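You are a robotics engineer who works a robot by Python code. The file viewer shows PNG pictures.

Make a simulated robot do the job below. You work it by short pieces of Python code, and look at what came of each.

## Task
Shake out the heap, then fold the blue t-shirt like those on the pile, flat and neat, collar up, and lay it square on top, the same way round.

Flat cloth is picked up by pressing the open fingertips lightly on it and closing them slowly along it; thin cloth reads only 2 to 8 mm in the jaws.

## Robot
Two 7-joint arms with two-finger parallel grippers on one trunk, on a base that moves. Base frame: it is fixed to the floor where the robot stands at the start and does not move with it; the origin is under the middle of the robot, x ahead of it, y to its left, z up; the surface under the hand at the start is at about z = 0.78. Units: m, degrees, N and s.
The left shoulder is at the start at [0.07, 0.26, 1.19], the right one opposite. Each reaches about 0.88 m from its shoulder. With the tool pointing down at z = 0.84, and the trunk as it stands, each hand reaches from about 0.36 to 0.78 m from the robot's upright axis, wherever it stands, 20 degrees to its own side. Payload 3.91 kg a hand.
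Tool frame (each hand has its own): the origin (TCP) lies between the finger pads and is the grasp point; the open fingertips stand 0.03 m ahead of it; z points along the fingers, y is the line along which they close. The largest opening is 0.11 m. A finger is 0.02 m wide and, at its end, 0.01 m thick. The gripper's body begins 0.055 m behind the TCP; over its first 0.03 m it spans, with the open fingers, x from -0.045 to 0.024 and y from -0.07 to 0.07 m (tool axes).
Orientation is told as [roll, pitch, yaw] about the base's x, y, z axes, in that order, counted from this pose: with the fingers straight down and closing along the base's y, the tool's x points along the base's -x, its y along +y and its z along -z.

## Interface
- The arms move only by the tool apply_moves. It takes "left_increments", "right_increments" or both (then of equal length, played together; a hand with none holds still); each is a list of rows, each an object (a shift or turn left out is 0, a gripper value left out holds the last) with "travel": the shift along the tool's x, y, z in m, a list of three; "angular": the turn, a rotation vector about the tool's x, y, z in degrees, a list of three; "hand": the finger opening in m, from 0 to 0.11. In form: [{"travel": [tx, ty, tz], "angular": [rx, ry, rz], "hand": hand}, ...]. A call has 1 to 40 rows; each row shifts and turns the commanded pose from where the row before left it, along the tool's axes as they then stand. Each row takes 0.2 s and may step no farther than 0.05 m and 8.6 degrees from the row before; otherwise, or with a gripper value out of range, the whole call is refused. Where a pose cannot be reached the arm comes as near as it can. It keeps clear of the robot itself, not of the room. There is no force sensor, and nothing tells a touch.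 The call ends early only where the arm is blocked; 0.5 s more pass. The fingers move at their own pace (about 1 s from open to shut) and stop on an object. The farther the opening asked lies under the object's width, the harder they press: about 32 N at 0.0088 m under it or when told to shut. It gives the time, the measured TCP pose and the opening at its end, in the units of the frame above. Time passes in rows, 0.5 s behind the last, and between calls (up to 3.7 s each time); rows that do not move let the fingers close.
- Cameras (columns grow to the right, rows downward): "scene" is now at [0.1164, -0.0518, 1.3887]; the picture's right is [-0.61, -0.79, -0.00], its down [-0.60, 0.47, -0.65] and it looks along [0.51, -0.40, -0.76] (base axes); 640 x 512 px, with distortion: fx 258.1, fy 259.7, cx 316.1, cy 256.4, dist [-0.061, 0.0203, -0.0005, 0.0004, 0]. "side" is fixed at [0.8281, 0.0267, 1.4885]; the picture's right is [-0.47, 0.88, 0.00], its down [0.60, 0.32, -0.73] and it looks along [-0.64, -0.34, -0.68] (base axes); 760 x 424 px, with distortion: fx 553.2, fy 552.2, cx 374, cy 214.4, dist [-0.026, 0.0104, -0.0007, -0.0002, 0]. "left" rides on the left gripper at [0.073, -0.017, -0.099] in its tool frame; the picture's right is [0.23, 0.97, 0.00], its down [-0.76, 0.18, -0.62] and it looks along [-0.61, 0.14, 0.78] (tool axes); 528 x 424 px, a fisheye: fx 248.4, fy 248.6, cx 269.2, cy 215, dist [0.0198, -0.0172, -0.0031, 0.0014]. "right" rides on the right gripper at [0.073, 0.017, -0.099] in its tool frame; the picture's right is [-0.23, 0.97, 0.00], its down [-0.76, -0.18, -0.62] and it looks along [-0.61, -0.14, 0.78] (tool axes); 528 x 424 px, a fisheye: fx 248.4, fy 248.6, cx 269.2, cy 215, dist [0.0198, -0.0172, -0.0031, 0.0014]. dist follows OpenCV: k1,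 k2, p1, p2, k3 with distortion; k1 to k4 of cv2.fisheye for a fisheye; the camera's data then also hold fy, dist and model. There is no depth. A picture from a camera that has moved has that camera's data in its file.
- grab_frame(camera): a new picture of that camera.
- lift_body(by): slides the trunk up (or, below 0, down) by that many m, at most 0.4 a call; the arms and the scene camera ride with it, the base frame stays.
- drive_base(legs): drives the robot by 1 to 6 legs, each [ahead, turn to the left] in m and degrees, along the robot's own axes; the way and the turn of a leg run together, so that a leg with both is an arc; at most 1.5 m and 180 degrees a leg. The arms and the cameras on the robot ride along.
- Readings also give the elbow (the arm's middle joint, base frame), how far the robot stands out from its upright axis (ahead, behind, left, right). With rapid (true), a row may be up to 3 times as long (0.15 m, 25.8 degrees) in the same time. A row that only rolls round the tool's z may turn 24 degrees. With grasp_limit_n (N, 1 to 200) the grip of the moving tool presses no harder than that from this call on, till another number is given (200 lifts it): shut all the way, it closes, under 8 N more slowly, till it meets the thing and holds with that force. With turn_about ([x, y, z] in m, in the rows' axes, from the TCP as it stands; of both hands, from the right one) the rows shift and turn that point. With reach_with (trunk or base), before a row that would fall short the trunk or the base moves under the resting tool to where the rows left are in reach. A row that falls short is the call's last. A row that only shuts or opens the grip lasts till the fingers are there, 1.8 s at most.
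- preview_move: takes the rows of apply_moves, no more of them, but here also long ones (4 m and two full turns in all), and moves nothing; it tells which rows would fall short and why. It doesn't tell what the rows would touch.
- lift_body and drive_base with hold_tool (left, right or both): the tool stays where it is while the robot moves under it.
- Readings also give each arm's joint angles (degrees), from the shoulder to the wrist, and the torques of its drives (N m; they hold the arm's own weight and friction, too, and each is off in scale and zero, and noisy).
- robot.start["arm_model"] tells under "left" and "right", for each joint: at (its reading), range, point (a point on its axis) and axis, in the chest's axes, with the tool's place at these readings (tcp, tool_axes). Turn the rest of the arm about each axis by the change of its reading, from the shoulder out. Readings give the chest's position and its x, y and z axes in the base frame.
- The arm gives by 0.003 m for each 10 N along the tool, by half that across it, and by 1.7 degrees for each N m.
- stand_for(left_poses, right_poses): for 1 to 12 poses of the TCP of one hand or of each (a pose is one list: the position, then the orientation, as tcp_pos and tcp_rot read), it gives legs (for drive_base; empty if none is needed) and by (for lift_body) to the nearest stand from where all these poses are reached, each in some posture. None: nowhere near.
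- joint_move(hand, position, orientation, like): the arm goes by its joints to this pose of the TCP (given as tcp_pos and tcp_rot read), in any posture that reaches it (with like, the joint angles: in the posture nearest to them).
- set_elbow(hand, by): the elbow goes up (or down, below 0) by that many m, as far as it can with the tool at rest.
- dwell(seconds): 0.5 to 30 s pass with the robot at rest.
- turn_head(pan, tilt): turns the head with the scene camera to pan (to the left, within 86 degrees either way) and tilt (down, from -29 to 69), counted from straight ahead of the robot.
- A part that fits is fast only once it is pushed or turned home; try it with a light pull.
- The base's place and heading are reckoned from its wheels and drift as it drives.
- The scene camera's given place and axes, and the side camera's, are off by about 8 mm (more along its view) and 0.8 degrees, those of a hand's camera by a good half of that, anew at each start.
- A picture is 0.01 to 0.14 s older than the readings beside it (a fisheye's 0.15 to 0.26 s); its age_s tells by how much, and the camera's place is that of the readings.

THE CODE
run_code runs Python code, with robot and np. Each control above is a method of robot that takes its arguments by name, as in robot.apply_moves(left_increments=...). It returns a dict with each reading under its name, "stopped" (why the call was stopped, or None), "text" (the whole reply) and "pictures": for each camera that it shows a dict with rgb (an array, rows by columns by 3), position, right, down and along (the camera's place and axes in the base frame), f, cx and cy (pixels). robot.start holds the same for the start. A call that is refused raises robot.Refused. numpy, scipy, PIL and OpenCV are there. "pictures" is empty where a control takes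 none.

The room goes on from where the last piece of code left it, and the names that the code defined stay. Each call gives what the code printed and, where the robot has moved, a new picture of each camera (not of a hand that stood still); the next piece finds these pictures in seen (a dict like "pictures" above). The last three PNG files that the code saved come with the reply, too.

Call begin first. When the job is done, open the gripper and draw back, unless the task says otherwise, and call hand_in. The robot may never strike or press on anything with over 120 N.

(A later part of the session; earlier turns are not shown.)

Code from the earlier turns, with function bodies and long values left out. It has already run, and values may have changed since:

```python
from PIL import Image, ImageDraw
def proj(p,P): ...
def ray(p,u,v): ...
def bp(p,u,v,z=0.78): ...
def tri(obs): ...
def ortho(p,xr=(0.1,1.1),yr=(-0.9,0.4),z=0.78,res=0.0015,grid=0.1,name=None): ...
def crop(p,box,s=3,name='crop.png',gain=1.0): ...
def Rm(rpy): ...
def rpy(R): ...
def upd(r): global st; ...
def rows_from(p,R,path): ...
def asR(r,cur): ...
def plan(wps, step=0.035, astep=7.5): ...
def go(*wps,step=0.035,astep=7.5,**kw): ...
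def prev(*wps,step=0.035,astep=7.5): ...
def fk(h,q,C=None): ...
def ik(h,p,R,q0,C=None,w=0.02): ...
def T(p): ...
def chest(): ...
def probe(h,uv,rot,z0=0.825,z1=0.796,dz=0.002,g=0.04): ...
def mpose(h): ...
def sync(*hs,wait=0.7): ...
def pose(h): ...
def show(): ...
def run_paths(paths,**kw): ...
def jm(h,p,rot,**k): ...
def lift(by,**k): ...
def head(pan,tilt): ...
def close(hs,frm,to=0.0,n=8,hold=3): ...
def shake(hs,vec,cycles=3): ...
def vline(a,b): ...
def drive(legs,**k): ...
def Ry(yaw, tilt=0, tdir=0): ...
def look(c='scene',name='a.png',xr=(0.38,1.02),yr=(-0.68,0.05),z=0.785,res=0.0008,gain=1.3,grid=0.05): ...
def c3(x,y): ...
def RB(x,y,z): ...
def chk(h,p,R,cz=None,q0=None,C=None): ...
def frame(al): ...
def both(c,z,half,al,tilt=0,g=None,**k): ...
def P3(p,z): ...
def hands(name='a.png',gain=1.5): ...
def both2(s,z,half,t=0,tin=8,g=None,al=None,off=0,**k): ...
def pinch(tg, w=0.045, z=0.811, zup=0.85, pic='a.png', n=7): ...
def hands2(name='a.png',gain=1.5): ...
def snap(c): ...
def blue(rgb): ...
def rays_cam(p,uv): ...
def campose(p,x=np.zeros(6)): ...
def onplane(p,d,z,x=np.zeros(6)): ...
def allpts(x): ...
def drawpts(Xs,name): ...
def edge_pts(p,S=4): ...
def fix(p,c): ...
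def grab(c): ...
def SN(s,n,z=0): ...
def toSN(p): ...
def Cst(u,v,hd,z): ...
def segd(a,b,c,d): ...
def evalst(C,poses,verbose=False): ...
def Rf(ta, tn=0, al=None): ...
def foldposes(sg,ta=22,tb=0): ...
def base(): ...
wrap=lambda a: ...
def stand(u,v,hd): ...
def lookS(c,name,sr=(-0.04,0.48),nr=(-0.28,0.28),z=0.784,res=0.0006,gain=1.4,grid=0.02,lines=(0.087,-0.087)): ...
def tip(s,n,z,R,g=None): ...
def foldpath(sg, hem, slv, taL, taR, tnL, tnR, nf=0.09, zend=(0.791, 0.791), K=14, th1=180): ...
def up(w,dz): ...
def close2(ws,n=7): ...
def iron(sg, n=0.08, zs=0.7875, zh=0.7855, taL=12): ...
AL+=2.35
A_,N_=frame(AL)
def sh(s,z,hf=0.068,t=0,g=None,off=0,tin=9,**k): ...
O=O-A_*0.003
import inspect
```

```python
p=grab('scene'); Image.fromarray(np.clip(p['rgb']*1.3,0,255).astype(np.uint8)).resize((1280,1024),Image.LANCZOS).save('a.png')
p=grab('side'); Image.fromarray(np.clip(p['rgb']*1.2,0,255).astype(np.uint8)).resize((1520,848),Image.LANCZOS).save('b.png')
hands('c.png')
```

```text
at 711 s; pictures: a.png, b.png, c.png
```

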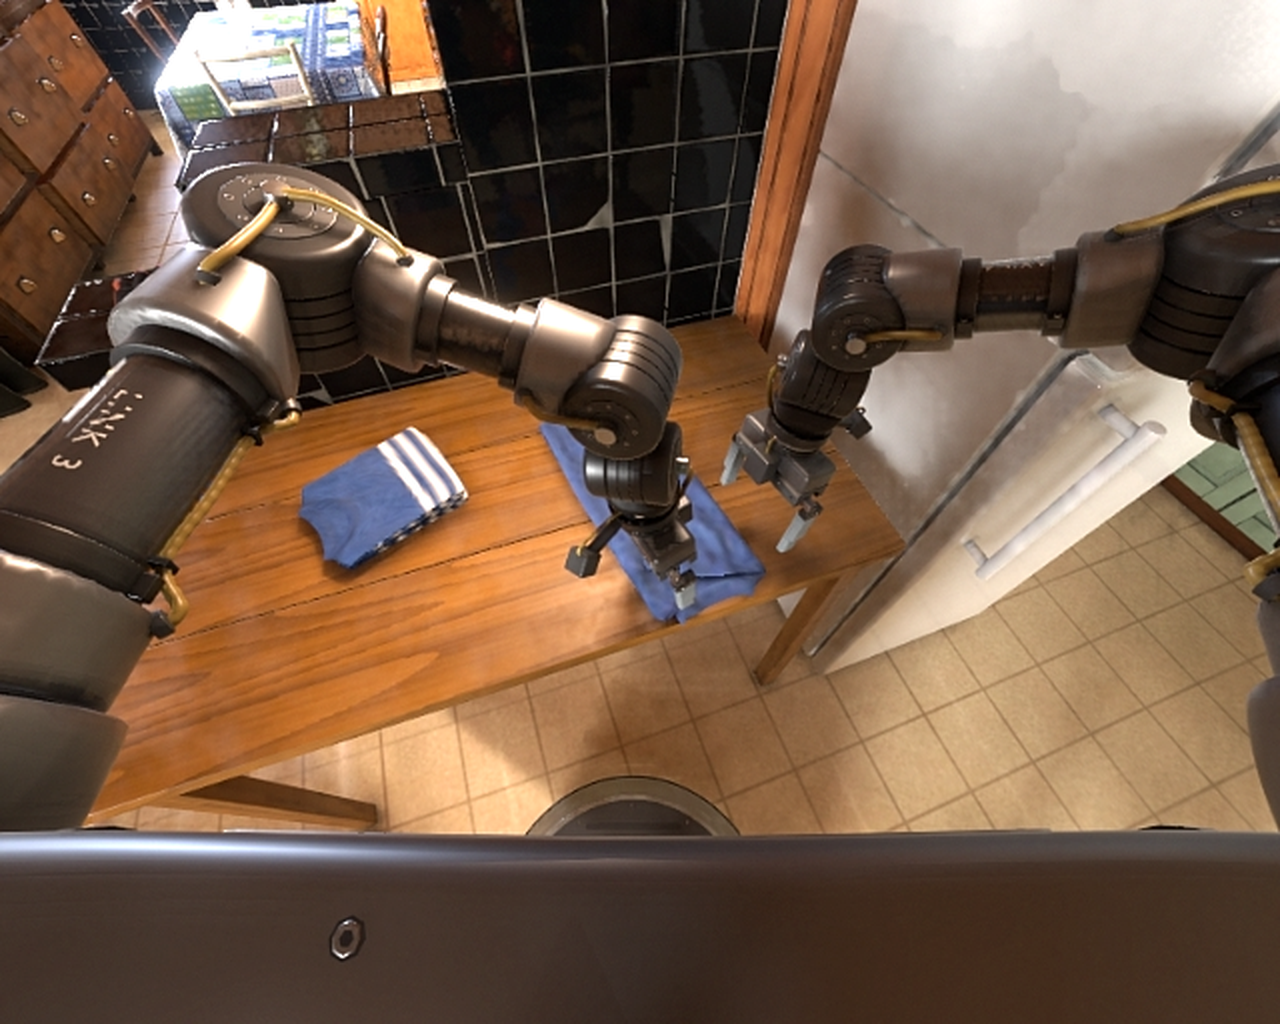

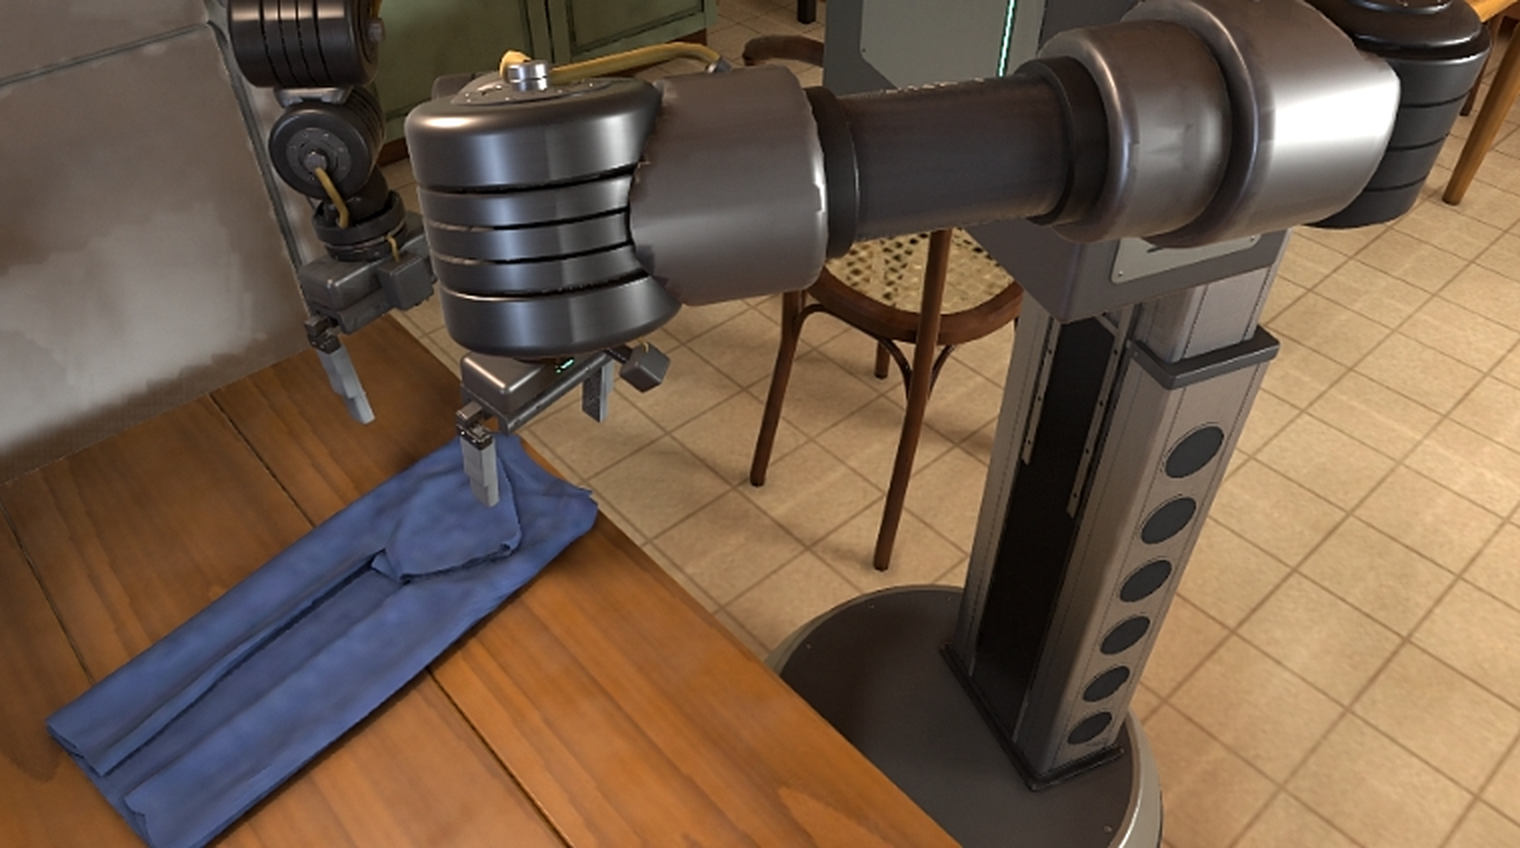

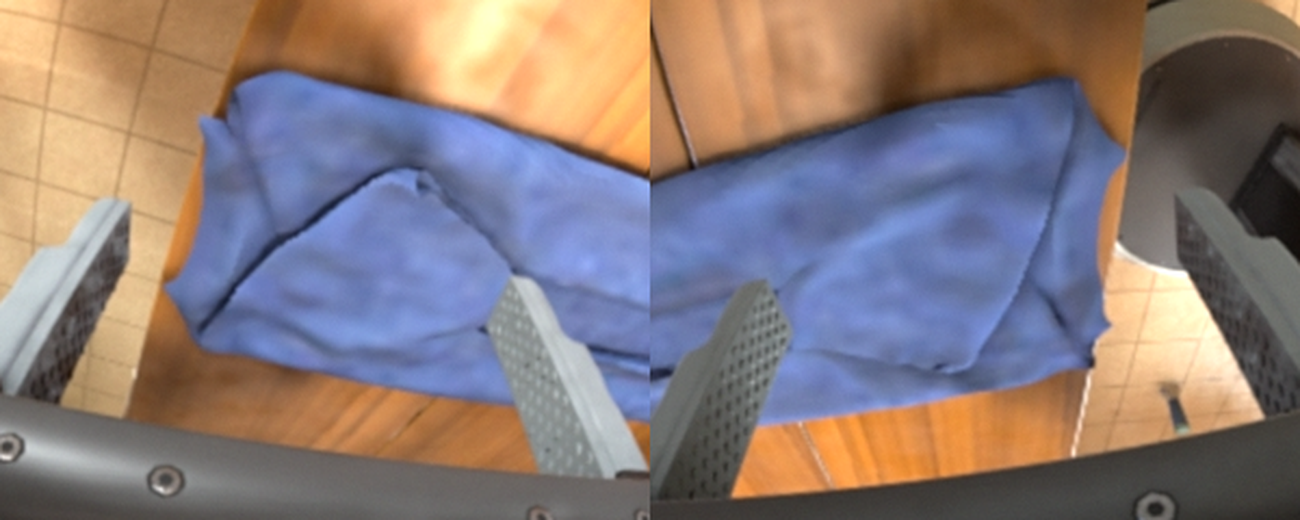

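```python
O=O-A_*0.016
go(dict(left=(SN(0.20,0.10,0.93),Ry(AL-135),0.10),right=(SN(0.06,-0.08,0.92),Ry(AL+135),0.10)),
   dict(left=tip(0.36,0,0.87,Rf(8),0.10),right=tip(0.11,0,0.87,Rf(0),0.10)))
show()
lookS('left','a.png',sr=(0.2,0.48),nr=(-0.16,0.16),res=0.0005)
lookS('right','b.png',sr=(-0.04,0.26),nr=(-0.16,0.16),res=0.0005)
lookS('scene','c.png')
```

```text
['left hand out of reach, approached as far as the arm can: row 13 (row 13: joint 3 at its end (1 is at the shoulder); short by 0.01 m and 2.0 degrees)']
left [ 0.735 -0.271  0.903] [   0.8    6.4 -160.2] err [0. 0. 0.] w 0.0996 q [  89  -19 -146   25  -57   42    8] elb [ 0.51 -0.12  1.21]
right [ 0.521 -0.342  0.902] [   0.     0.1 -175.2] err [0. 0. 0.] w 0.0997 q [ 100    7 -123   96  -57    7  -25] elb [ 0.4  -0.5   1.29]
t 714.3 chest [ 0.068 -0.097  1.238]
Traceback (most recent call last):
  File "code96", line 2, in <module>
    go(dict(left=(SN(0.20,0.10,0.93),Ry(AL-135),0.10),right=(SN(0.06,-0.08,0.92),Ry(AL+135),0.10)),
    ~~^^^^^^^^^^^^^^^^^^^^^^^^^^^^^^^^^^^^^^^^^^^^^^^^^^^^^^^^^^^^^^^^^^^^^^^^^^^^^^^^^^^^^^^^^^^^^
  File "code3", line 53, in go
    def go(*wps,step=0.035,astep=7.5,**kw): return run_paths(plan(wps,step,astep),**kw)
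                                                   ~~~~~~~~~^^^^^^^^^^^^^^^^^^^^^^^^^^^
  File "code14", line 19, in run_paths
    print(bad); sync(); show(); raise RuntimeError('move fell short')
                                ^^^^^^^^^^^^^^^^^^^^^^^^^^^^^^^^^^^^^
RuntimeError: move fell short
at 714 s; pictures: scene, right, left, side
```

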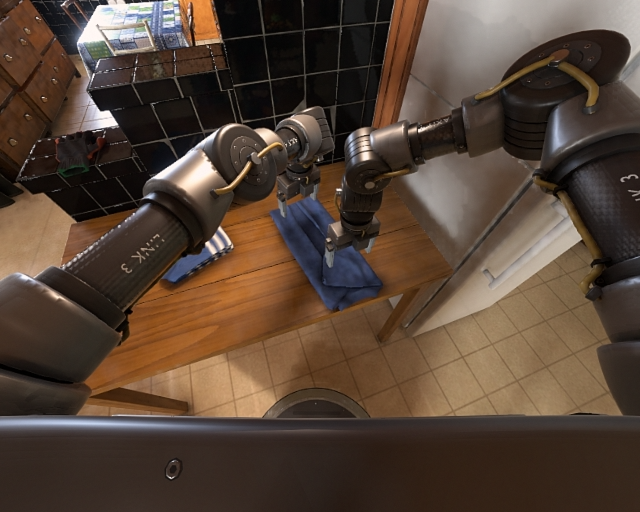

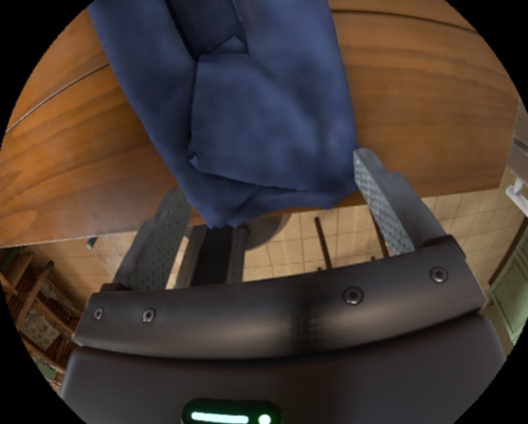

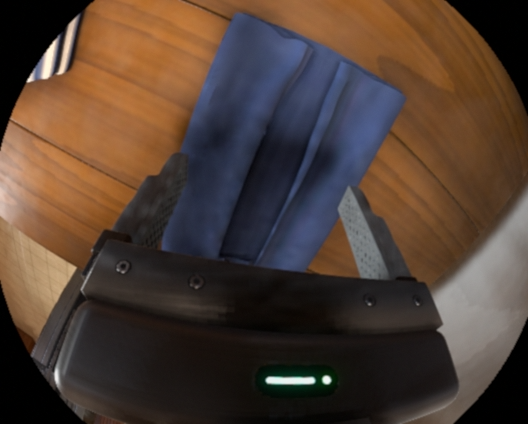

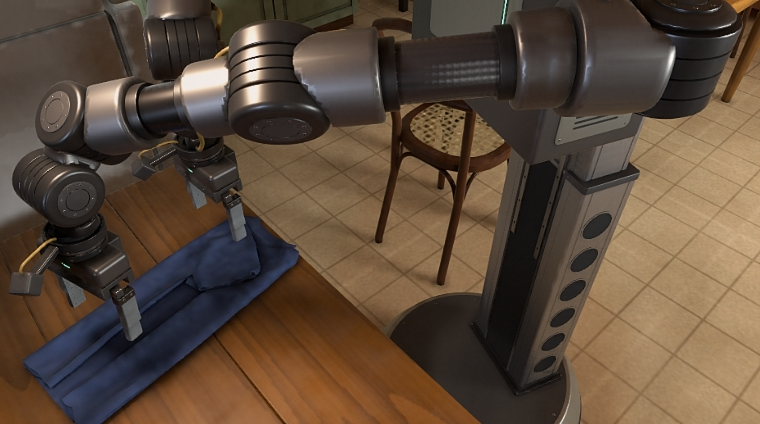

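```python
go(dict(left=tip(0.32,0,0.85,Rf(16),0.10),right=tip(0.10,0,0.85,Rf(0),0.10)),dict(left=(None,),n=2))
show()
lookS('left','a.png',sr=(0.2,0.48),nr=(-0.16,0.16),res=0.0005,gain=1.8)
lookS('right','b.png',sr=(-0.04,0.26),nr=(-0.16,0.16),res=0.0005,gain=1.8)
lookS('scene','c.png')
```

```text
left [ 0.726 -0.291  0.88 ] [  -0.1   16.  -169.1] err [ 1.5 -0.7  1.3] w 0.0996 q [  88  -20 -142   32  -57   24    5] elb [ 0.5  -0.13  1.21]
right [ 0.517 -0.332  0.881] [   0.    -0.1 -168.9] err [ 0.7 -0.7  1. ] w 0.0997 q [  98    5 -124   95  -56    5  -31] elb [ 0.4  -0.5   1.27]
t 716.1 chest [ 0.068 -0.097  1.238]
at 716 s; pictures: scene, right, left, side, a.png, b.png, c.png
```

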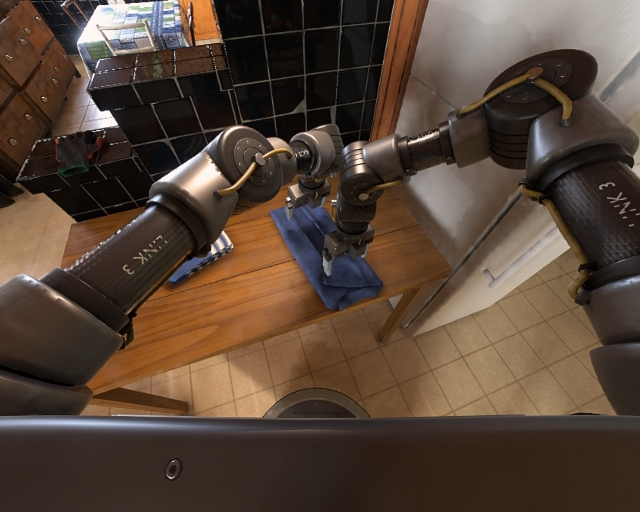

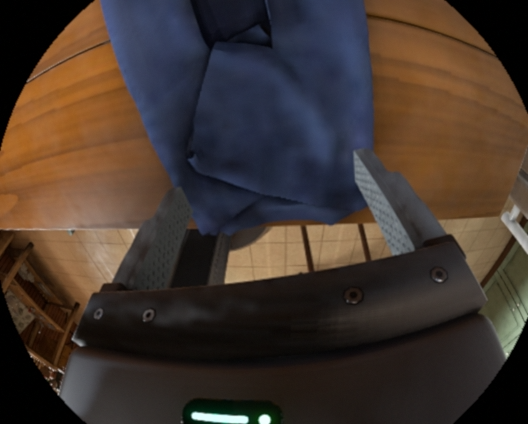

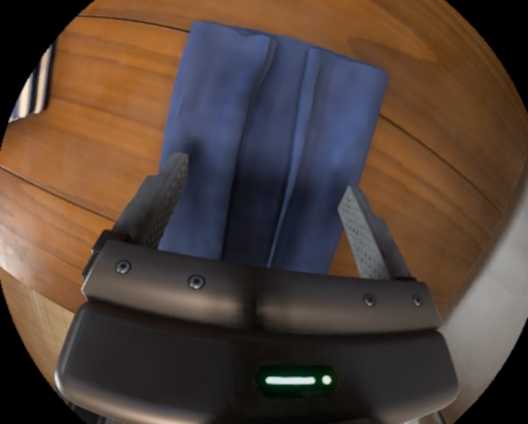

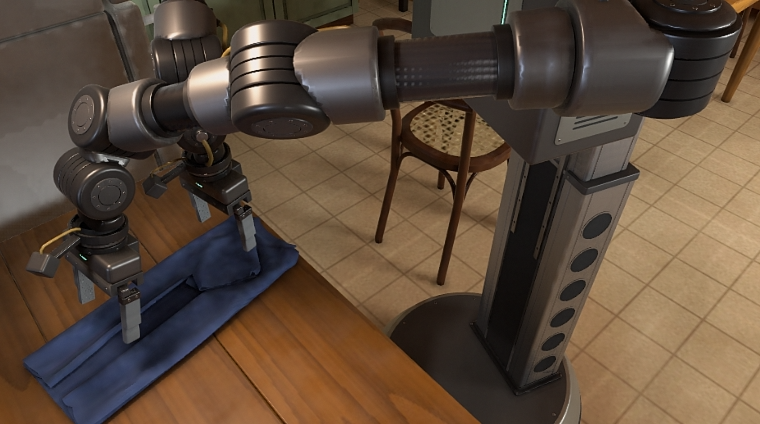

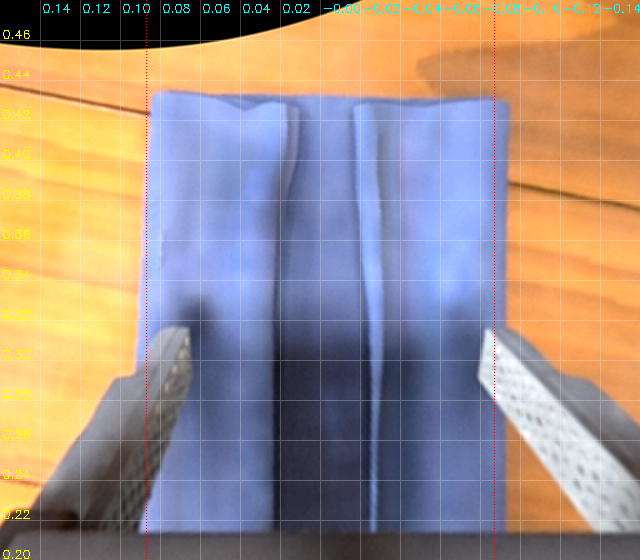

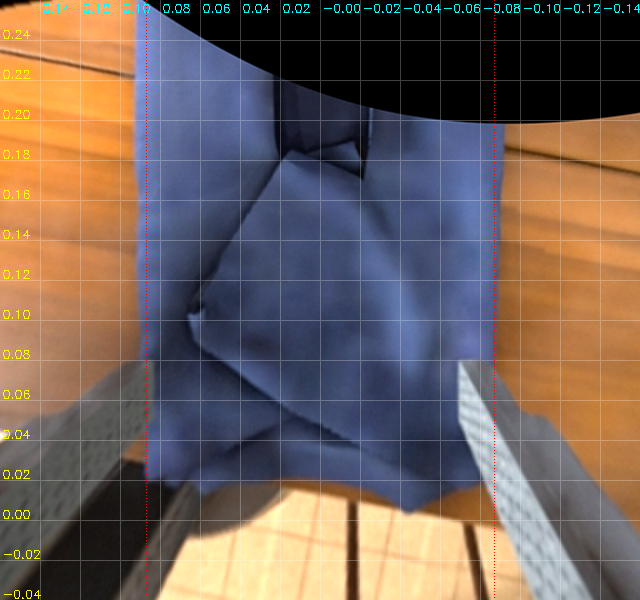

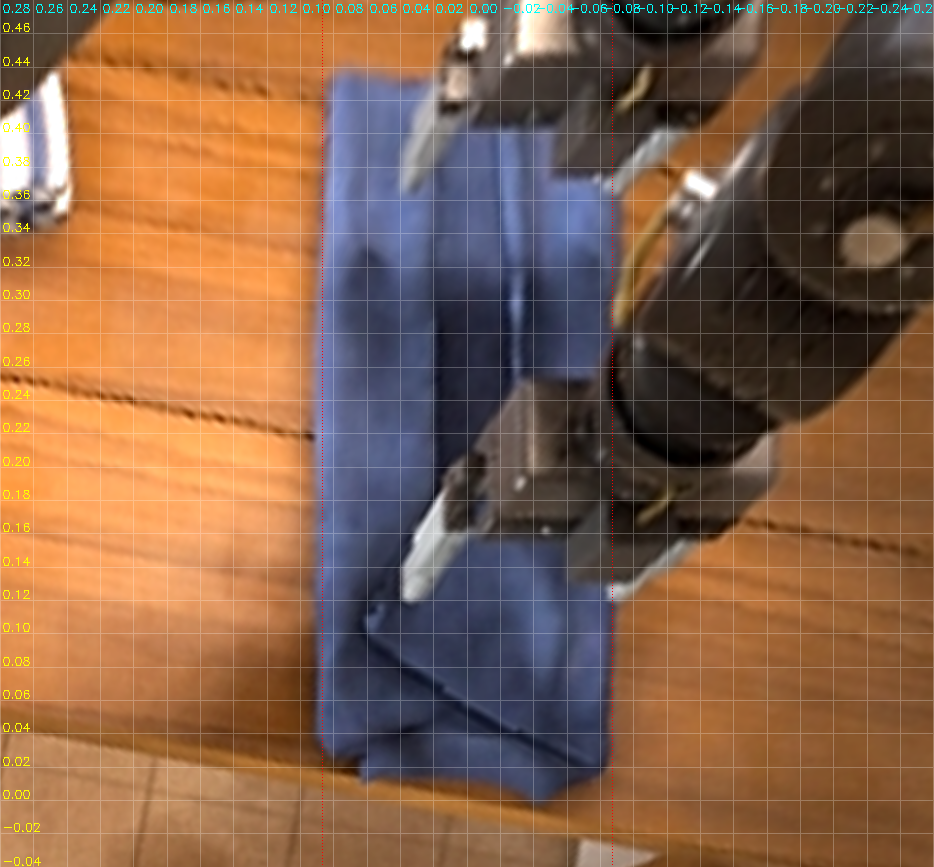

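```python
def setF(o,al):
    global O,AL,A_,N_
    O=np.array([o[0],o[1],0.]); AL=al; A_,N_=frame(al)
go(dict(left=tip(0.33,-0.003,0.80,Rf(16),0.11),right=tip(0.10,0.004,0.80,Rf(0),0.11)),dict(left=(None,),n=1))
go(dict(left=tip(0.33,-0.003,0.7865,Rf(16)),right=tip(0.10,0.004,0.786,Rf(0)),step=0.007),dict(left=(None,),n=1)); show()
O0=O.copy(); AL0=AL; O1=np.array([0.36,-0.209,0]); AL1=1.0
def slideW(fs):
    W=[]
    for f in fs:
        setF(O0+(O1-O0)*f,AL0+(AL1-AL0)*f)
        W.append(dict(left=tip(0.33,-0.003,0.7865,Rf(16)),right=tip(0.10,0.004,0.786,Rf(0)),step=0.012))
    return W
go(*slideW([0.1,0.2,0.3])); show()
lookS('left','a.png',sr=(0.2,0.48),nr=(-0.16,0.16),res=0.0005,gain=1.8)
lookS('right','b.png',sr=(-0.04,0.26),nr=(-0.16,0.16),res=0.0005,gain=1.8)
lookS('scene','c.png')
```

```text
['left hand out of reach, approached as far as the arm can: row 2 (row 2: joint 2, 3 at its end (1 is at the shoulder); short by 0.027 m and 0.0 degrees)']
left [ 0.731 -0.29   0.856] [   0.2   16.4 -169. ] err [0. 0. 0.] w 0.1095 q [  81  -23 -146   19  -57   28    0] elb [ 0.48 -0.14  1.16]
right [ 0.517 -0.33   0.83 ] [   0.    -0.1 -168.9] err [0. 0. 0.] w 0.11 q [  94    2 -131   91  -49    4  -32] elb [ 0.41 -0.48  1.25]
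t 717.8 chest [ 0.069 -0.098  1.241]
Traceback (most recent call last):
  File "code98", line 4, in <module>
    go(dict(left=tip(0.33,-0.003,0.80,Rf(16),0.11),right=tip(0.10,0.004,0.80,Rf(0),0.11)),dict(left=(None,),n=1))
    ~~^^^^^^^^^^^^^^^^^^^^^^^^^^^^^^^^^^^^^^^^^^^^^^^^^^^^^^^^^^^^^^^^^^^^^^^^^^^^^^^^^^^^^^^^^^^^^^^^^^^^^^^^^^^
  File "code3", line 53, in go
    def go(*wps,step=0.035,astep=7.5,**kw): return run_paths(plan(wps,step,astep),**kw)
                                                   ~~~~~~~~~^^^^^^^^^^^^^^^^^^^^^^^^^^^
  File "code14", line 19, in run_paths
    print(bad); sync(); show(); raise RuntimeError('move fell short')
                                ^^^^^^^^^^^^^^^^^^^^^^^^^^^^^^^^^^^^^
RuntimeError: move fell short
at 718 s; pictures: scene, right, left, side
```

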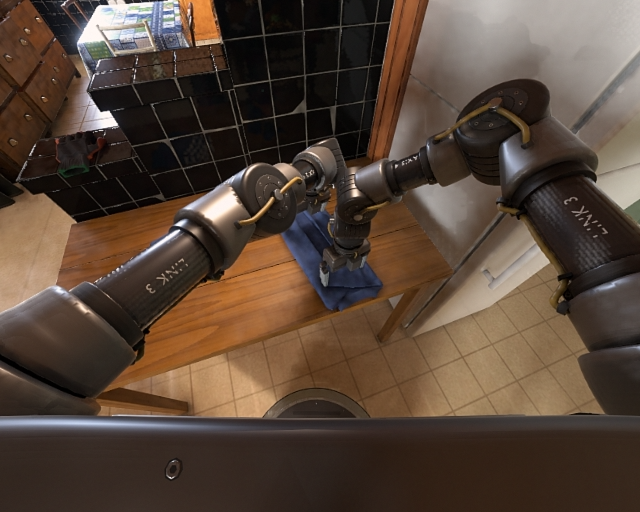

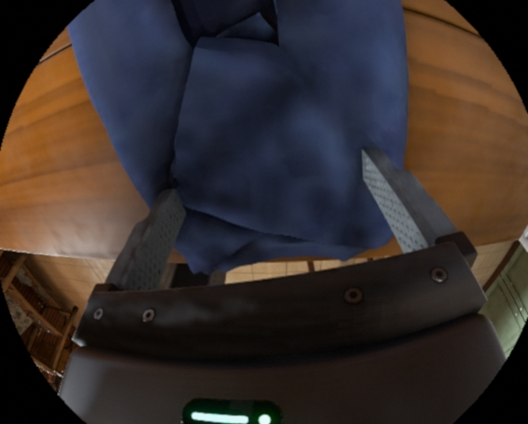

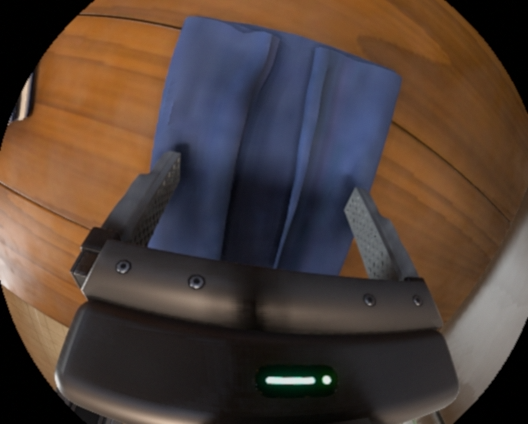

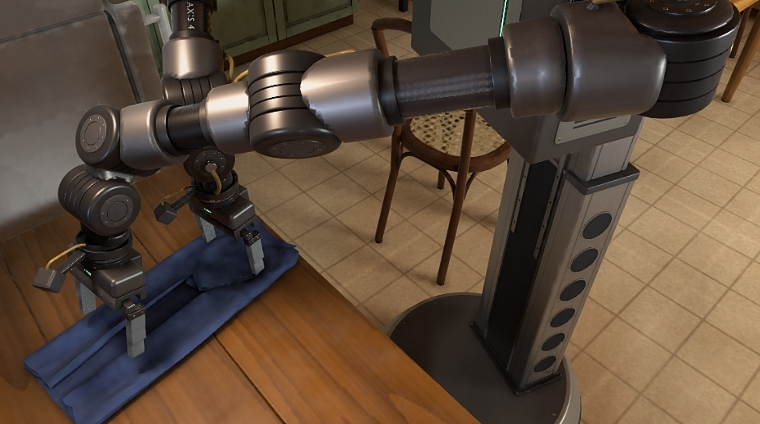

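```python
go(dict(left=tip(0.31,0,0.86,Rf(16)),right=tip(0.10,0,0.86,Rf(0))))
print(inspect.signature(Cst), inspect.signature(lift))
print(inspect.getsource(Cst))
O0=O.copy(); AL0=AL; O1=np.array([0.36,-0.209,0]); AL1=1.0
def slideW(fs):
    W=[]
    for f in fs:
        setF(O0+(O1-O0)*f,AL0+(AL1-AL0)*f)
        W.append(dict(left=tip(0.33,-0.003,0.7865,Rf(16)),right=tip(0.10,0.004,0.786,Rf(0)),step=0.012))
    return W
W=slideW([0,0.5,1]); setF(O0,AL0)
ps=[{h:w[h] for h in('left','right')} for w in W]
for (u,v,hd) in [(0.068,-0.096,-19),(0.068,-0.096,-26),(0.068,-0.096,-32),(0.1,-0.11,-26)]:
  for cz in (1.12,1.17):
    try: print(u,v,hd,cz,evalst(Cst(u,v,hd,cz),ps))
    except Exception as e: print(e); break
```

```text
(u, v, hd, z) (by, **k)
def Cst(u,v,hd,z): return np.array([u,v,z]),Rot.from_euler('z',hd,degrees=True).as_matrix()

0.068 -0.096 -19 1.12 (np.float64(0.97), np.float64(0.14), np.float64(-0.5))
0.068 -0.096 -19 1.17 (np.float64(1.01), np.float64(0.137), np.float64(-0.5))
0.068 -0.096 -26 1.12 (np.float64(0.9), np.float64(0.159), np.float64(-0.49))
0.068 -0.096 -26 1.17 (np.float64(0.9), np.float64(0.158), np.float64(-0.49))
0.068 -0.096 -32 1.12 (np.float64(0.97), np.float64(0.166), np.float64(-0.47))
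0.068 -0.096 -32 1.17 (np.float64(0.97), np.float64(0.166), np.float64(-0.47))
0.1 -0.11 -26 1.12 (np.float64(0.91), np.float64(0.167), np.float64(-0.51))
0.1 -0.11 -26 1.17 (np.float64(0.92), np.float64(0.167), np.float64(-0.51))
at 719 s; pictures: scene, right, left, side
```

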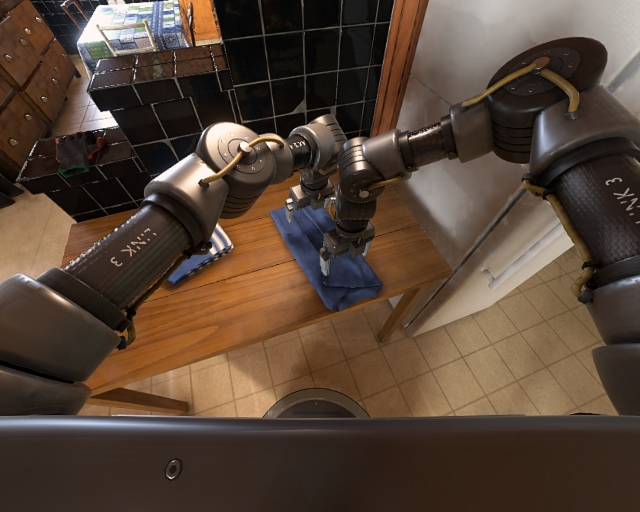

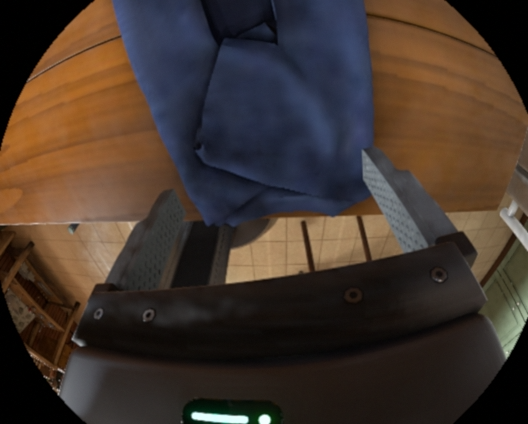

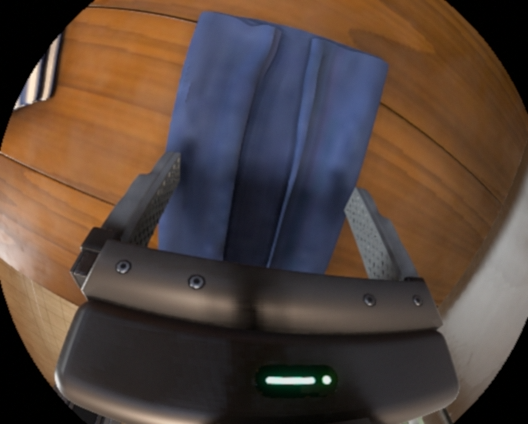

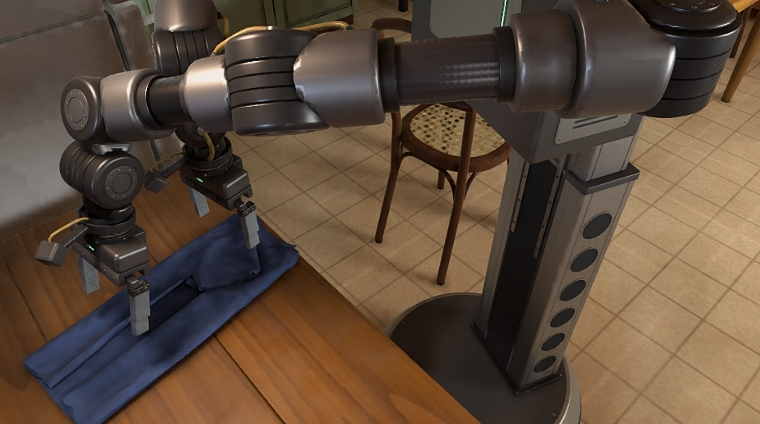

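```python
drive([[0,-7]],hold_tool='both'); lift(-0.07,hold_tool='both'); sync(); show(); print(base())
go(dict(left=tip(0.33,-0.003,0.80,Rf(16),0.11),right=tip(0.10,0.004,0.80,Rf(0),0.11)),dict(left=(None,),n=1))
go(dict(left=tip(0.33,-0.003,0.7865,Rf(16)),right=tip(0.10,0.004,0.786,Rf(0)),step=0.007),dict(left=(None,),n=1)); show()
go(*slideW([0.1,0.2,0.3])); show()
lookS('left','a.png',sr=(0.2,0.48),nr=(-0.16,0.16),res=0.0005,gain=1.8)
lookS('right','b.png',sr=(-0.04,0.26),nr=(-0.16,0.16),res=0.0005,gain=1.8)
lookS('scene','c.png')
```

```text
left [ 0.713 -0.294  0.888] [  -0.4   15.7 -169.6] err [0. 0. 0.] w 0.1095 q [  97   -2 -117   57  -73    5    7] elb [ 0.56 -0.09  1.2 ]
right [ 0.516 -0.331  0.889] [   0.    -0.3 -169.3] err [0. 0. 0.] w 0.11 q [ 106   -2 -119   91  -60   16  -33] elb [ 0.37 -0.48  1.26]
t 724.6 chest [ 0.068 -0.098  1.171]
(np.float64(0.0709950251486523), np.float64(-0.09793929958980832), -26.299999999999997)
left [ 0.735 -0.294  0.815] [   0.    16.2 -168.9] err [ 0.7 -2.2  0.1] w 0.1095 q [  89   -5 -121   44  -66    5    1] elb [ 0.56 -0.11  1.15]
right [ 0.514 -0.325  0.817] [   0.2    0.  -168.9] err [-2.   1.9  0.8] w 0.11 q [  98   -5 -123   87  -57    9  -35] elb [ 0.38 -0.48  1.2 ]
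t 726.6 chest [ 0.068 -0.097  1.171]
left [ 0.718 -0.267  0.817] [   0.1   16.2 -171.8] err [-1.8 -1.3  1.4] w 0.1095 q [  91    3 -118   60  -66   -2    5] elb [ 0.58 -0.07  1.16]
right [ 0.498 -0.29   0.816] [   0.2    0.1 -172. ] err [-0.9 -0.1  0.4] w 0.11 q [  97   -7 -121   90  -59    7  -27] elb [ 0.38 -0.46  1.2 ]
t 728.4 chest [ 0.068 -0.097  1.171]
at 728 s; pictures: scene, right, left, side, a.png, b.png, c.png
```

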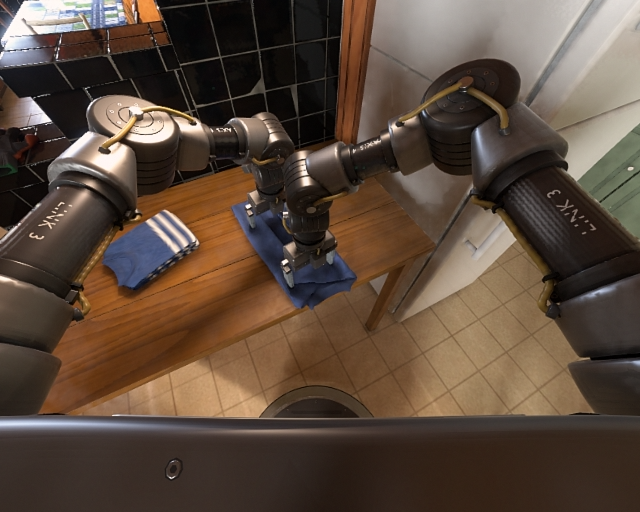

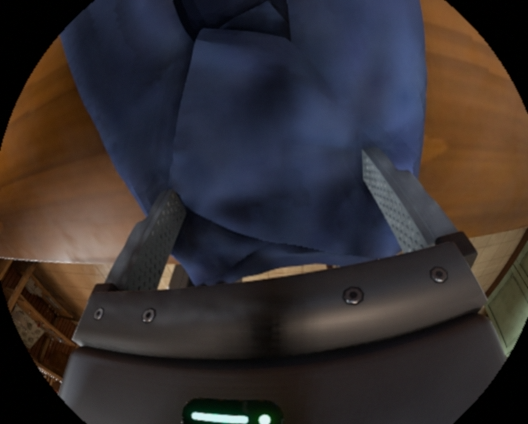

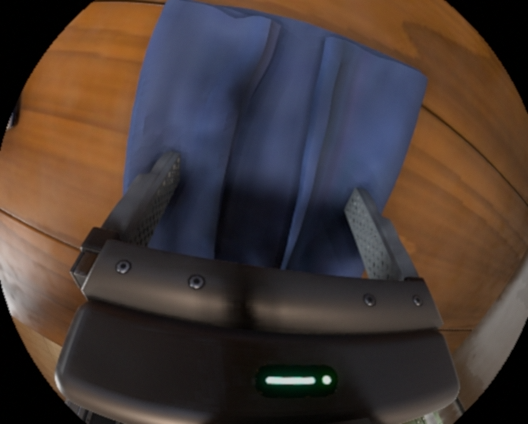

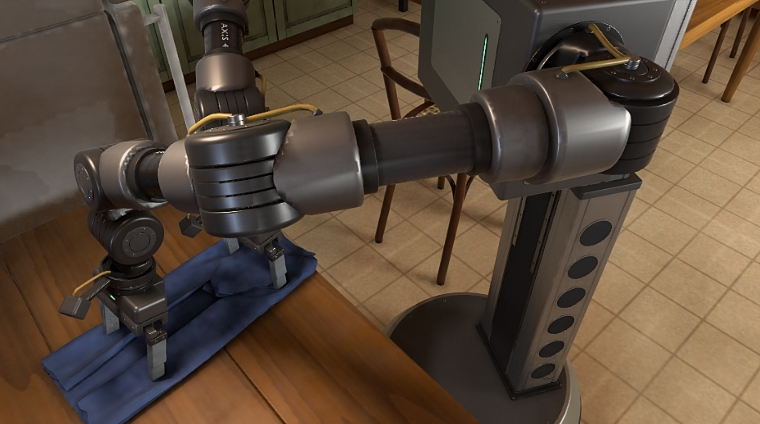

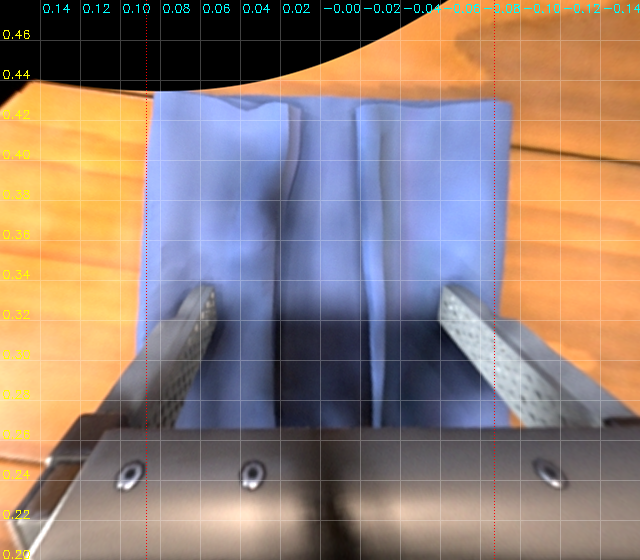

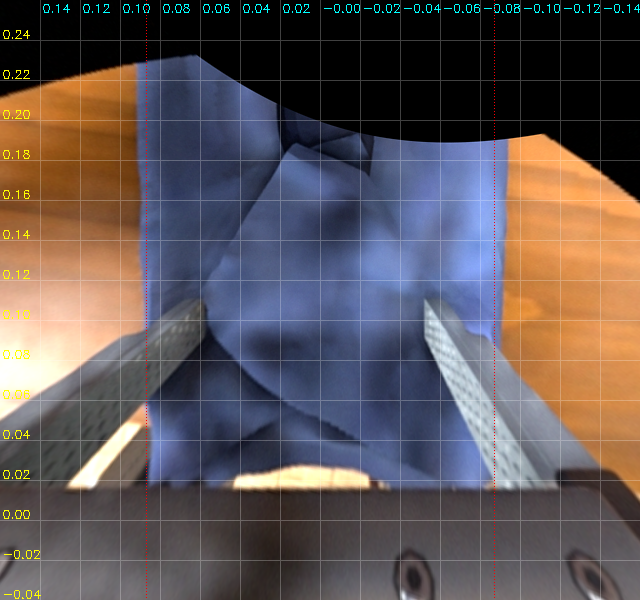

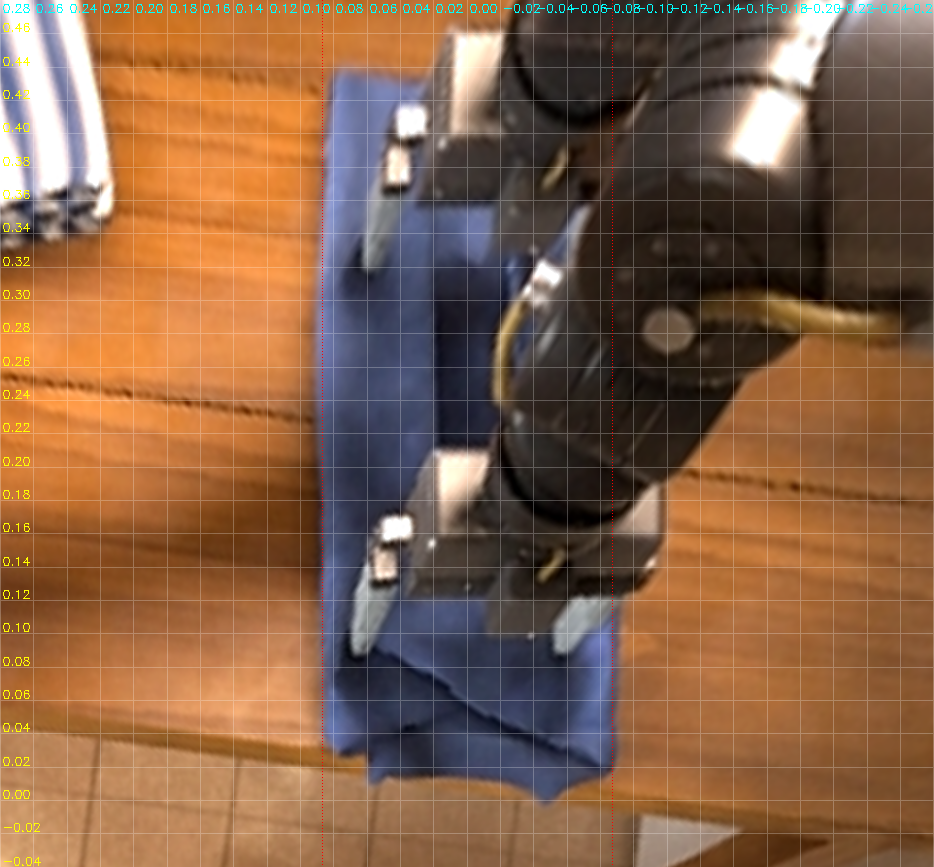

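```python
go(*slideW([0.4,0.5,0.6,0.7,0.8,0.9,1.0])); show()
go(dict(left=tip(0.33,-0.003,0.80,Rf(16)),right=tip(0.10,0.004,0.80,Rf(0)),step=0.008),dict(left=tip(0.33,0,0.86,Rf(16)),right=tip(0.09,0.0,0.86,Rf(0))),dict(left=(None,),n=2)); show()
lookS('left','a.png',sr=(0.2,0.48),nr=(-0.16,0.16),res=0.0005,gain=1.8)
lookS('right','b.png',sr=(-0.04,0.26),nr=(-0.16,0.16),res=0.0005,gain=1.8)
lookS('scene','c.png')
```

```text
left [ 0.681 -0.206  0.817] [   0.    15.9 -178.9] err [-0.8  0.1  2.1] w 0.1095 q [  94   14 -118   86  -66  -10    9] elb [ 0.61 -0.    1.18]
right [ 0.461 -0.203  0.817] [   0.3   -0.  -179.1] err [0.7 0.5 0.8] w 0.11 q [  96  -16 -116   94  -62    4   -8] elb [ 0.39 -0.4   1.2 ]
t 731.6 chest [ 0.067 -0.096  1.17 ]
left [ 0.681 -0.204  0.89 ] [   0.1   16.  -178.9] err [-0.2 -1.   0.9] w 0.1095 q [ 101   16 -114   91  -72   -6   11] elb [0.61 0.01 1.23]
right [ 0.451 -0.207  0.89 ] [   0.3   -0.1 -179.1] err [1.2 0.6 0.2] w 0.11 q [ 104  -13 -109  101  -66    9   -4] elb [ 0.39 -0.41  1.25]
t 733.6 chest [ 0.067 -0.096  1.17 ]
at 734 s; pictures: scene, right, left, side, a.png, b.png, c.png
```

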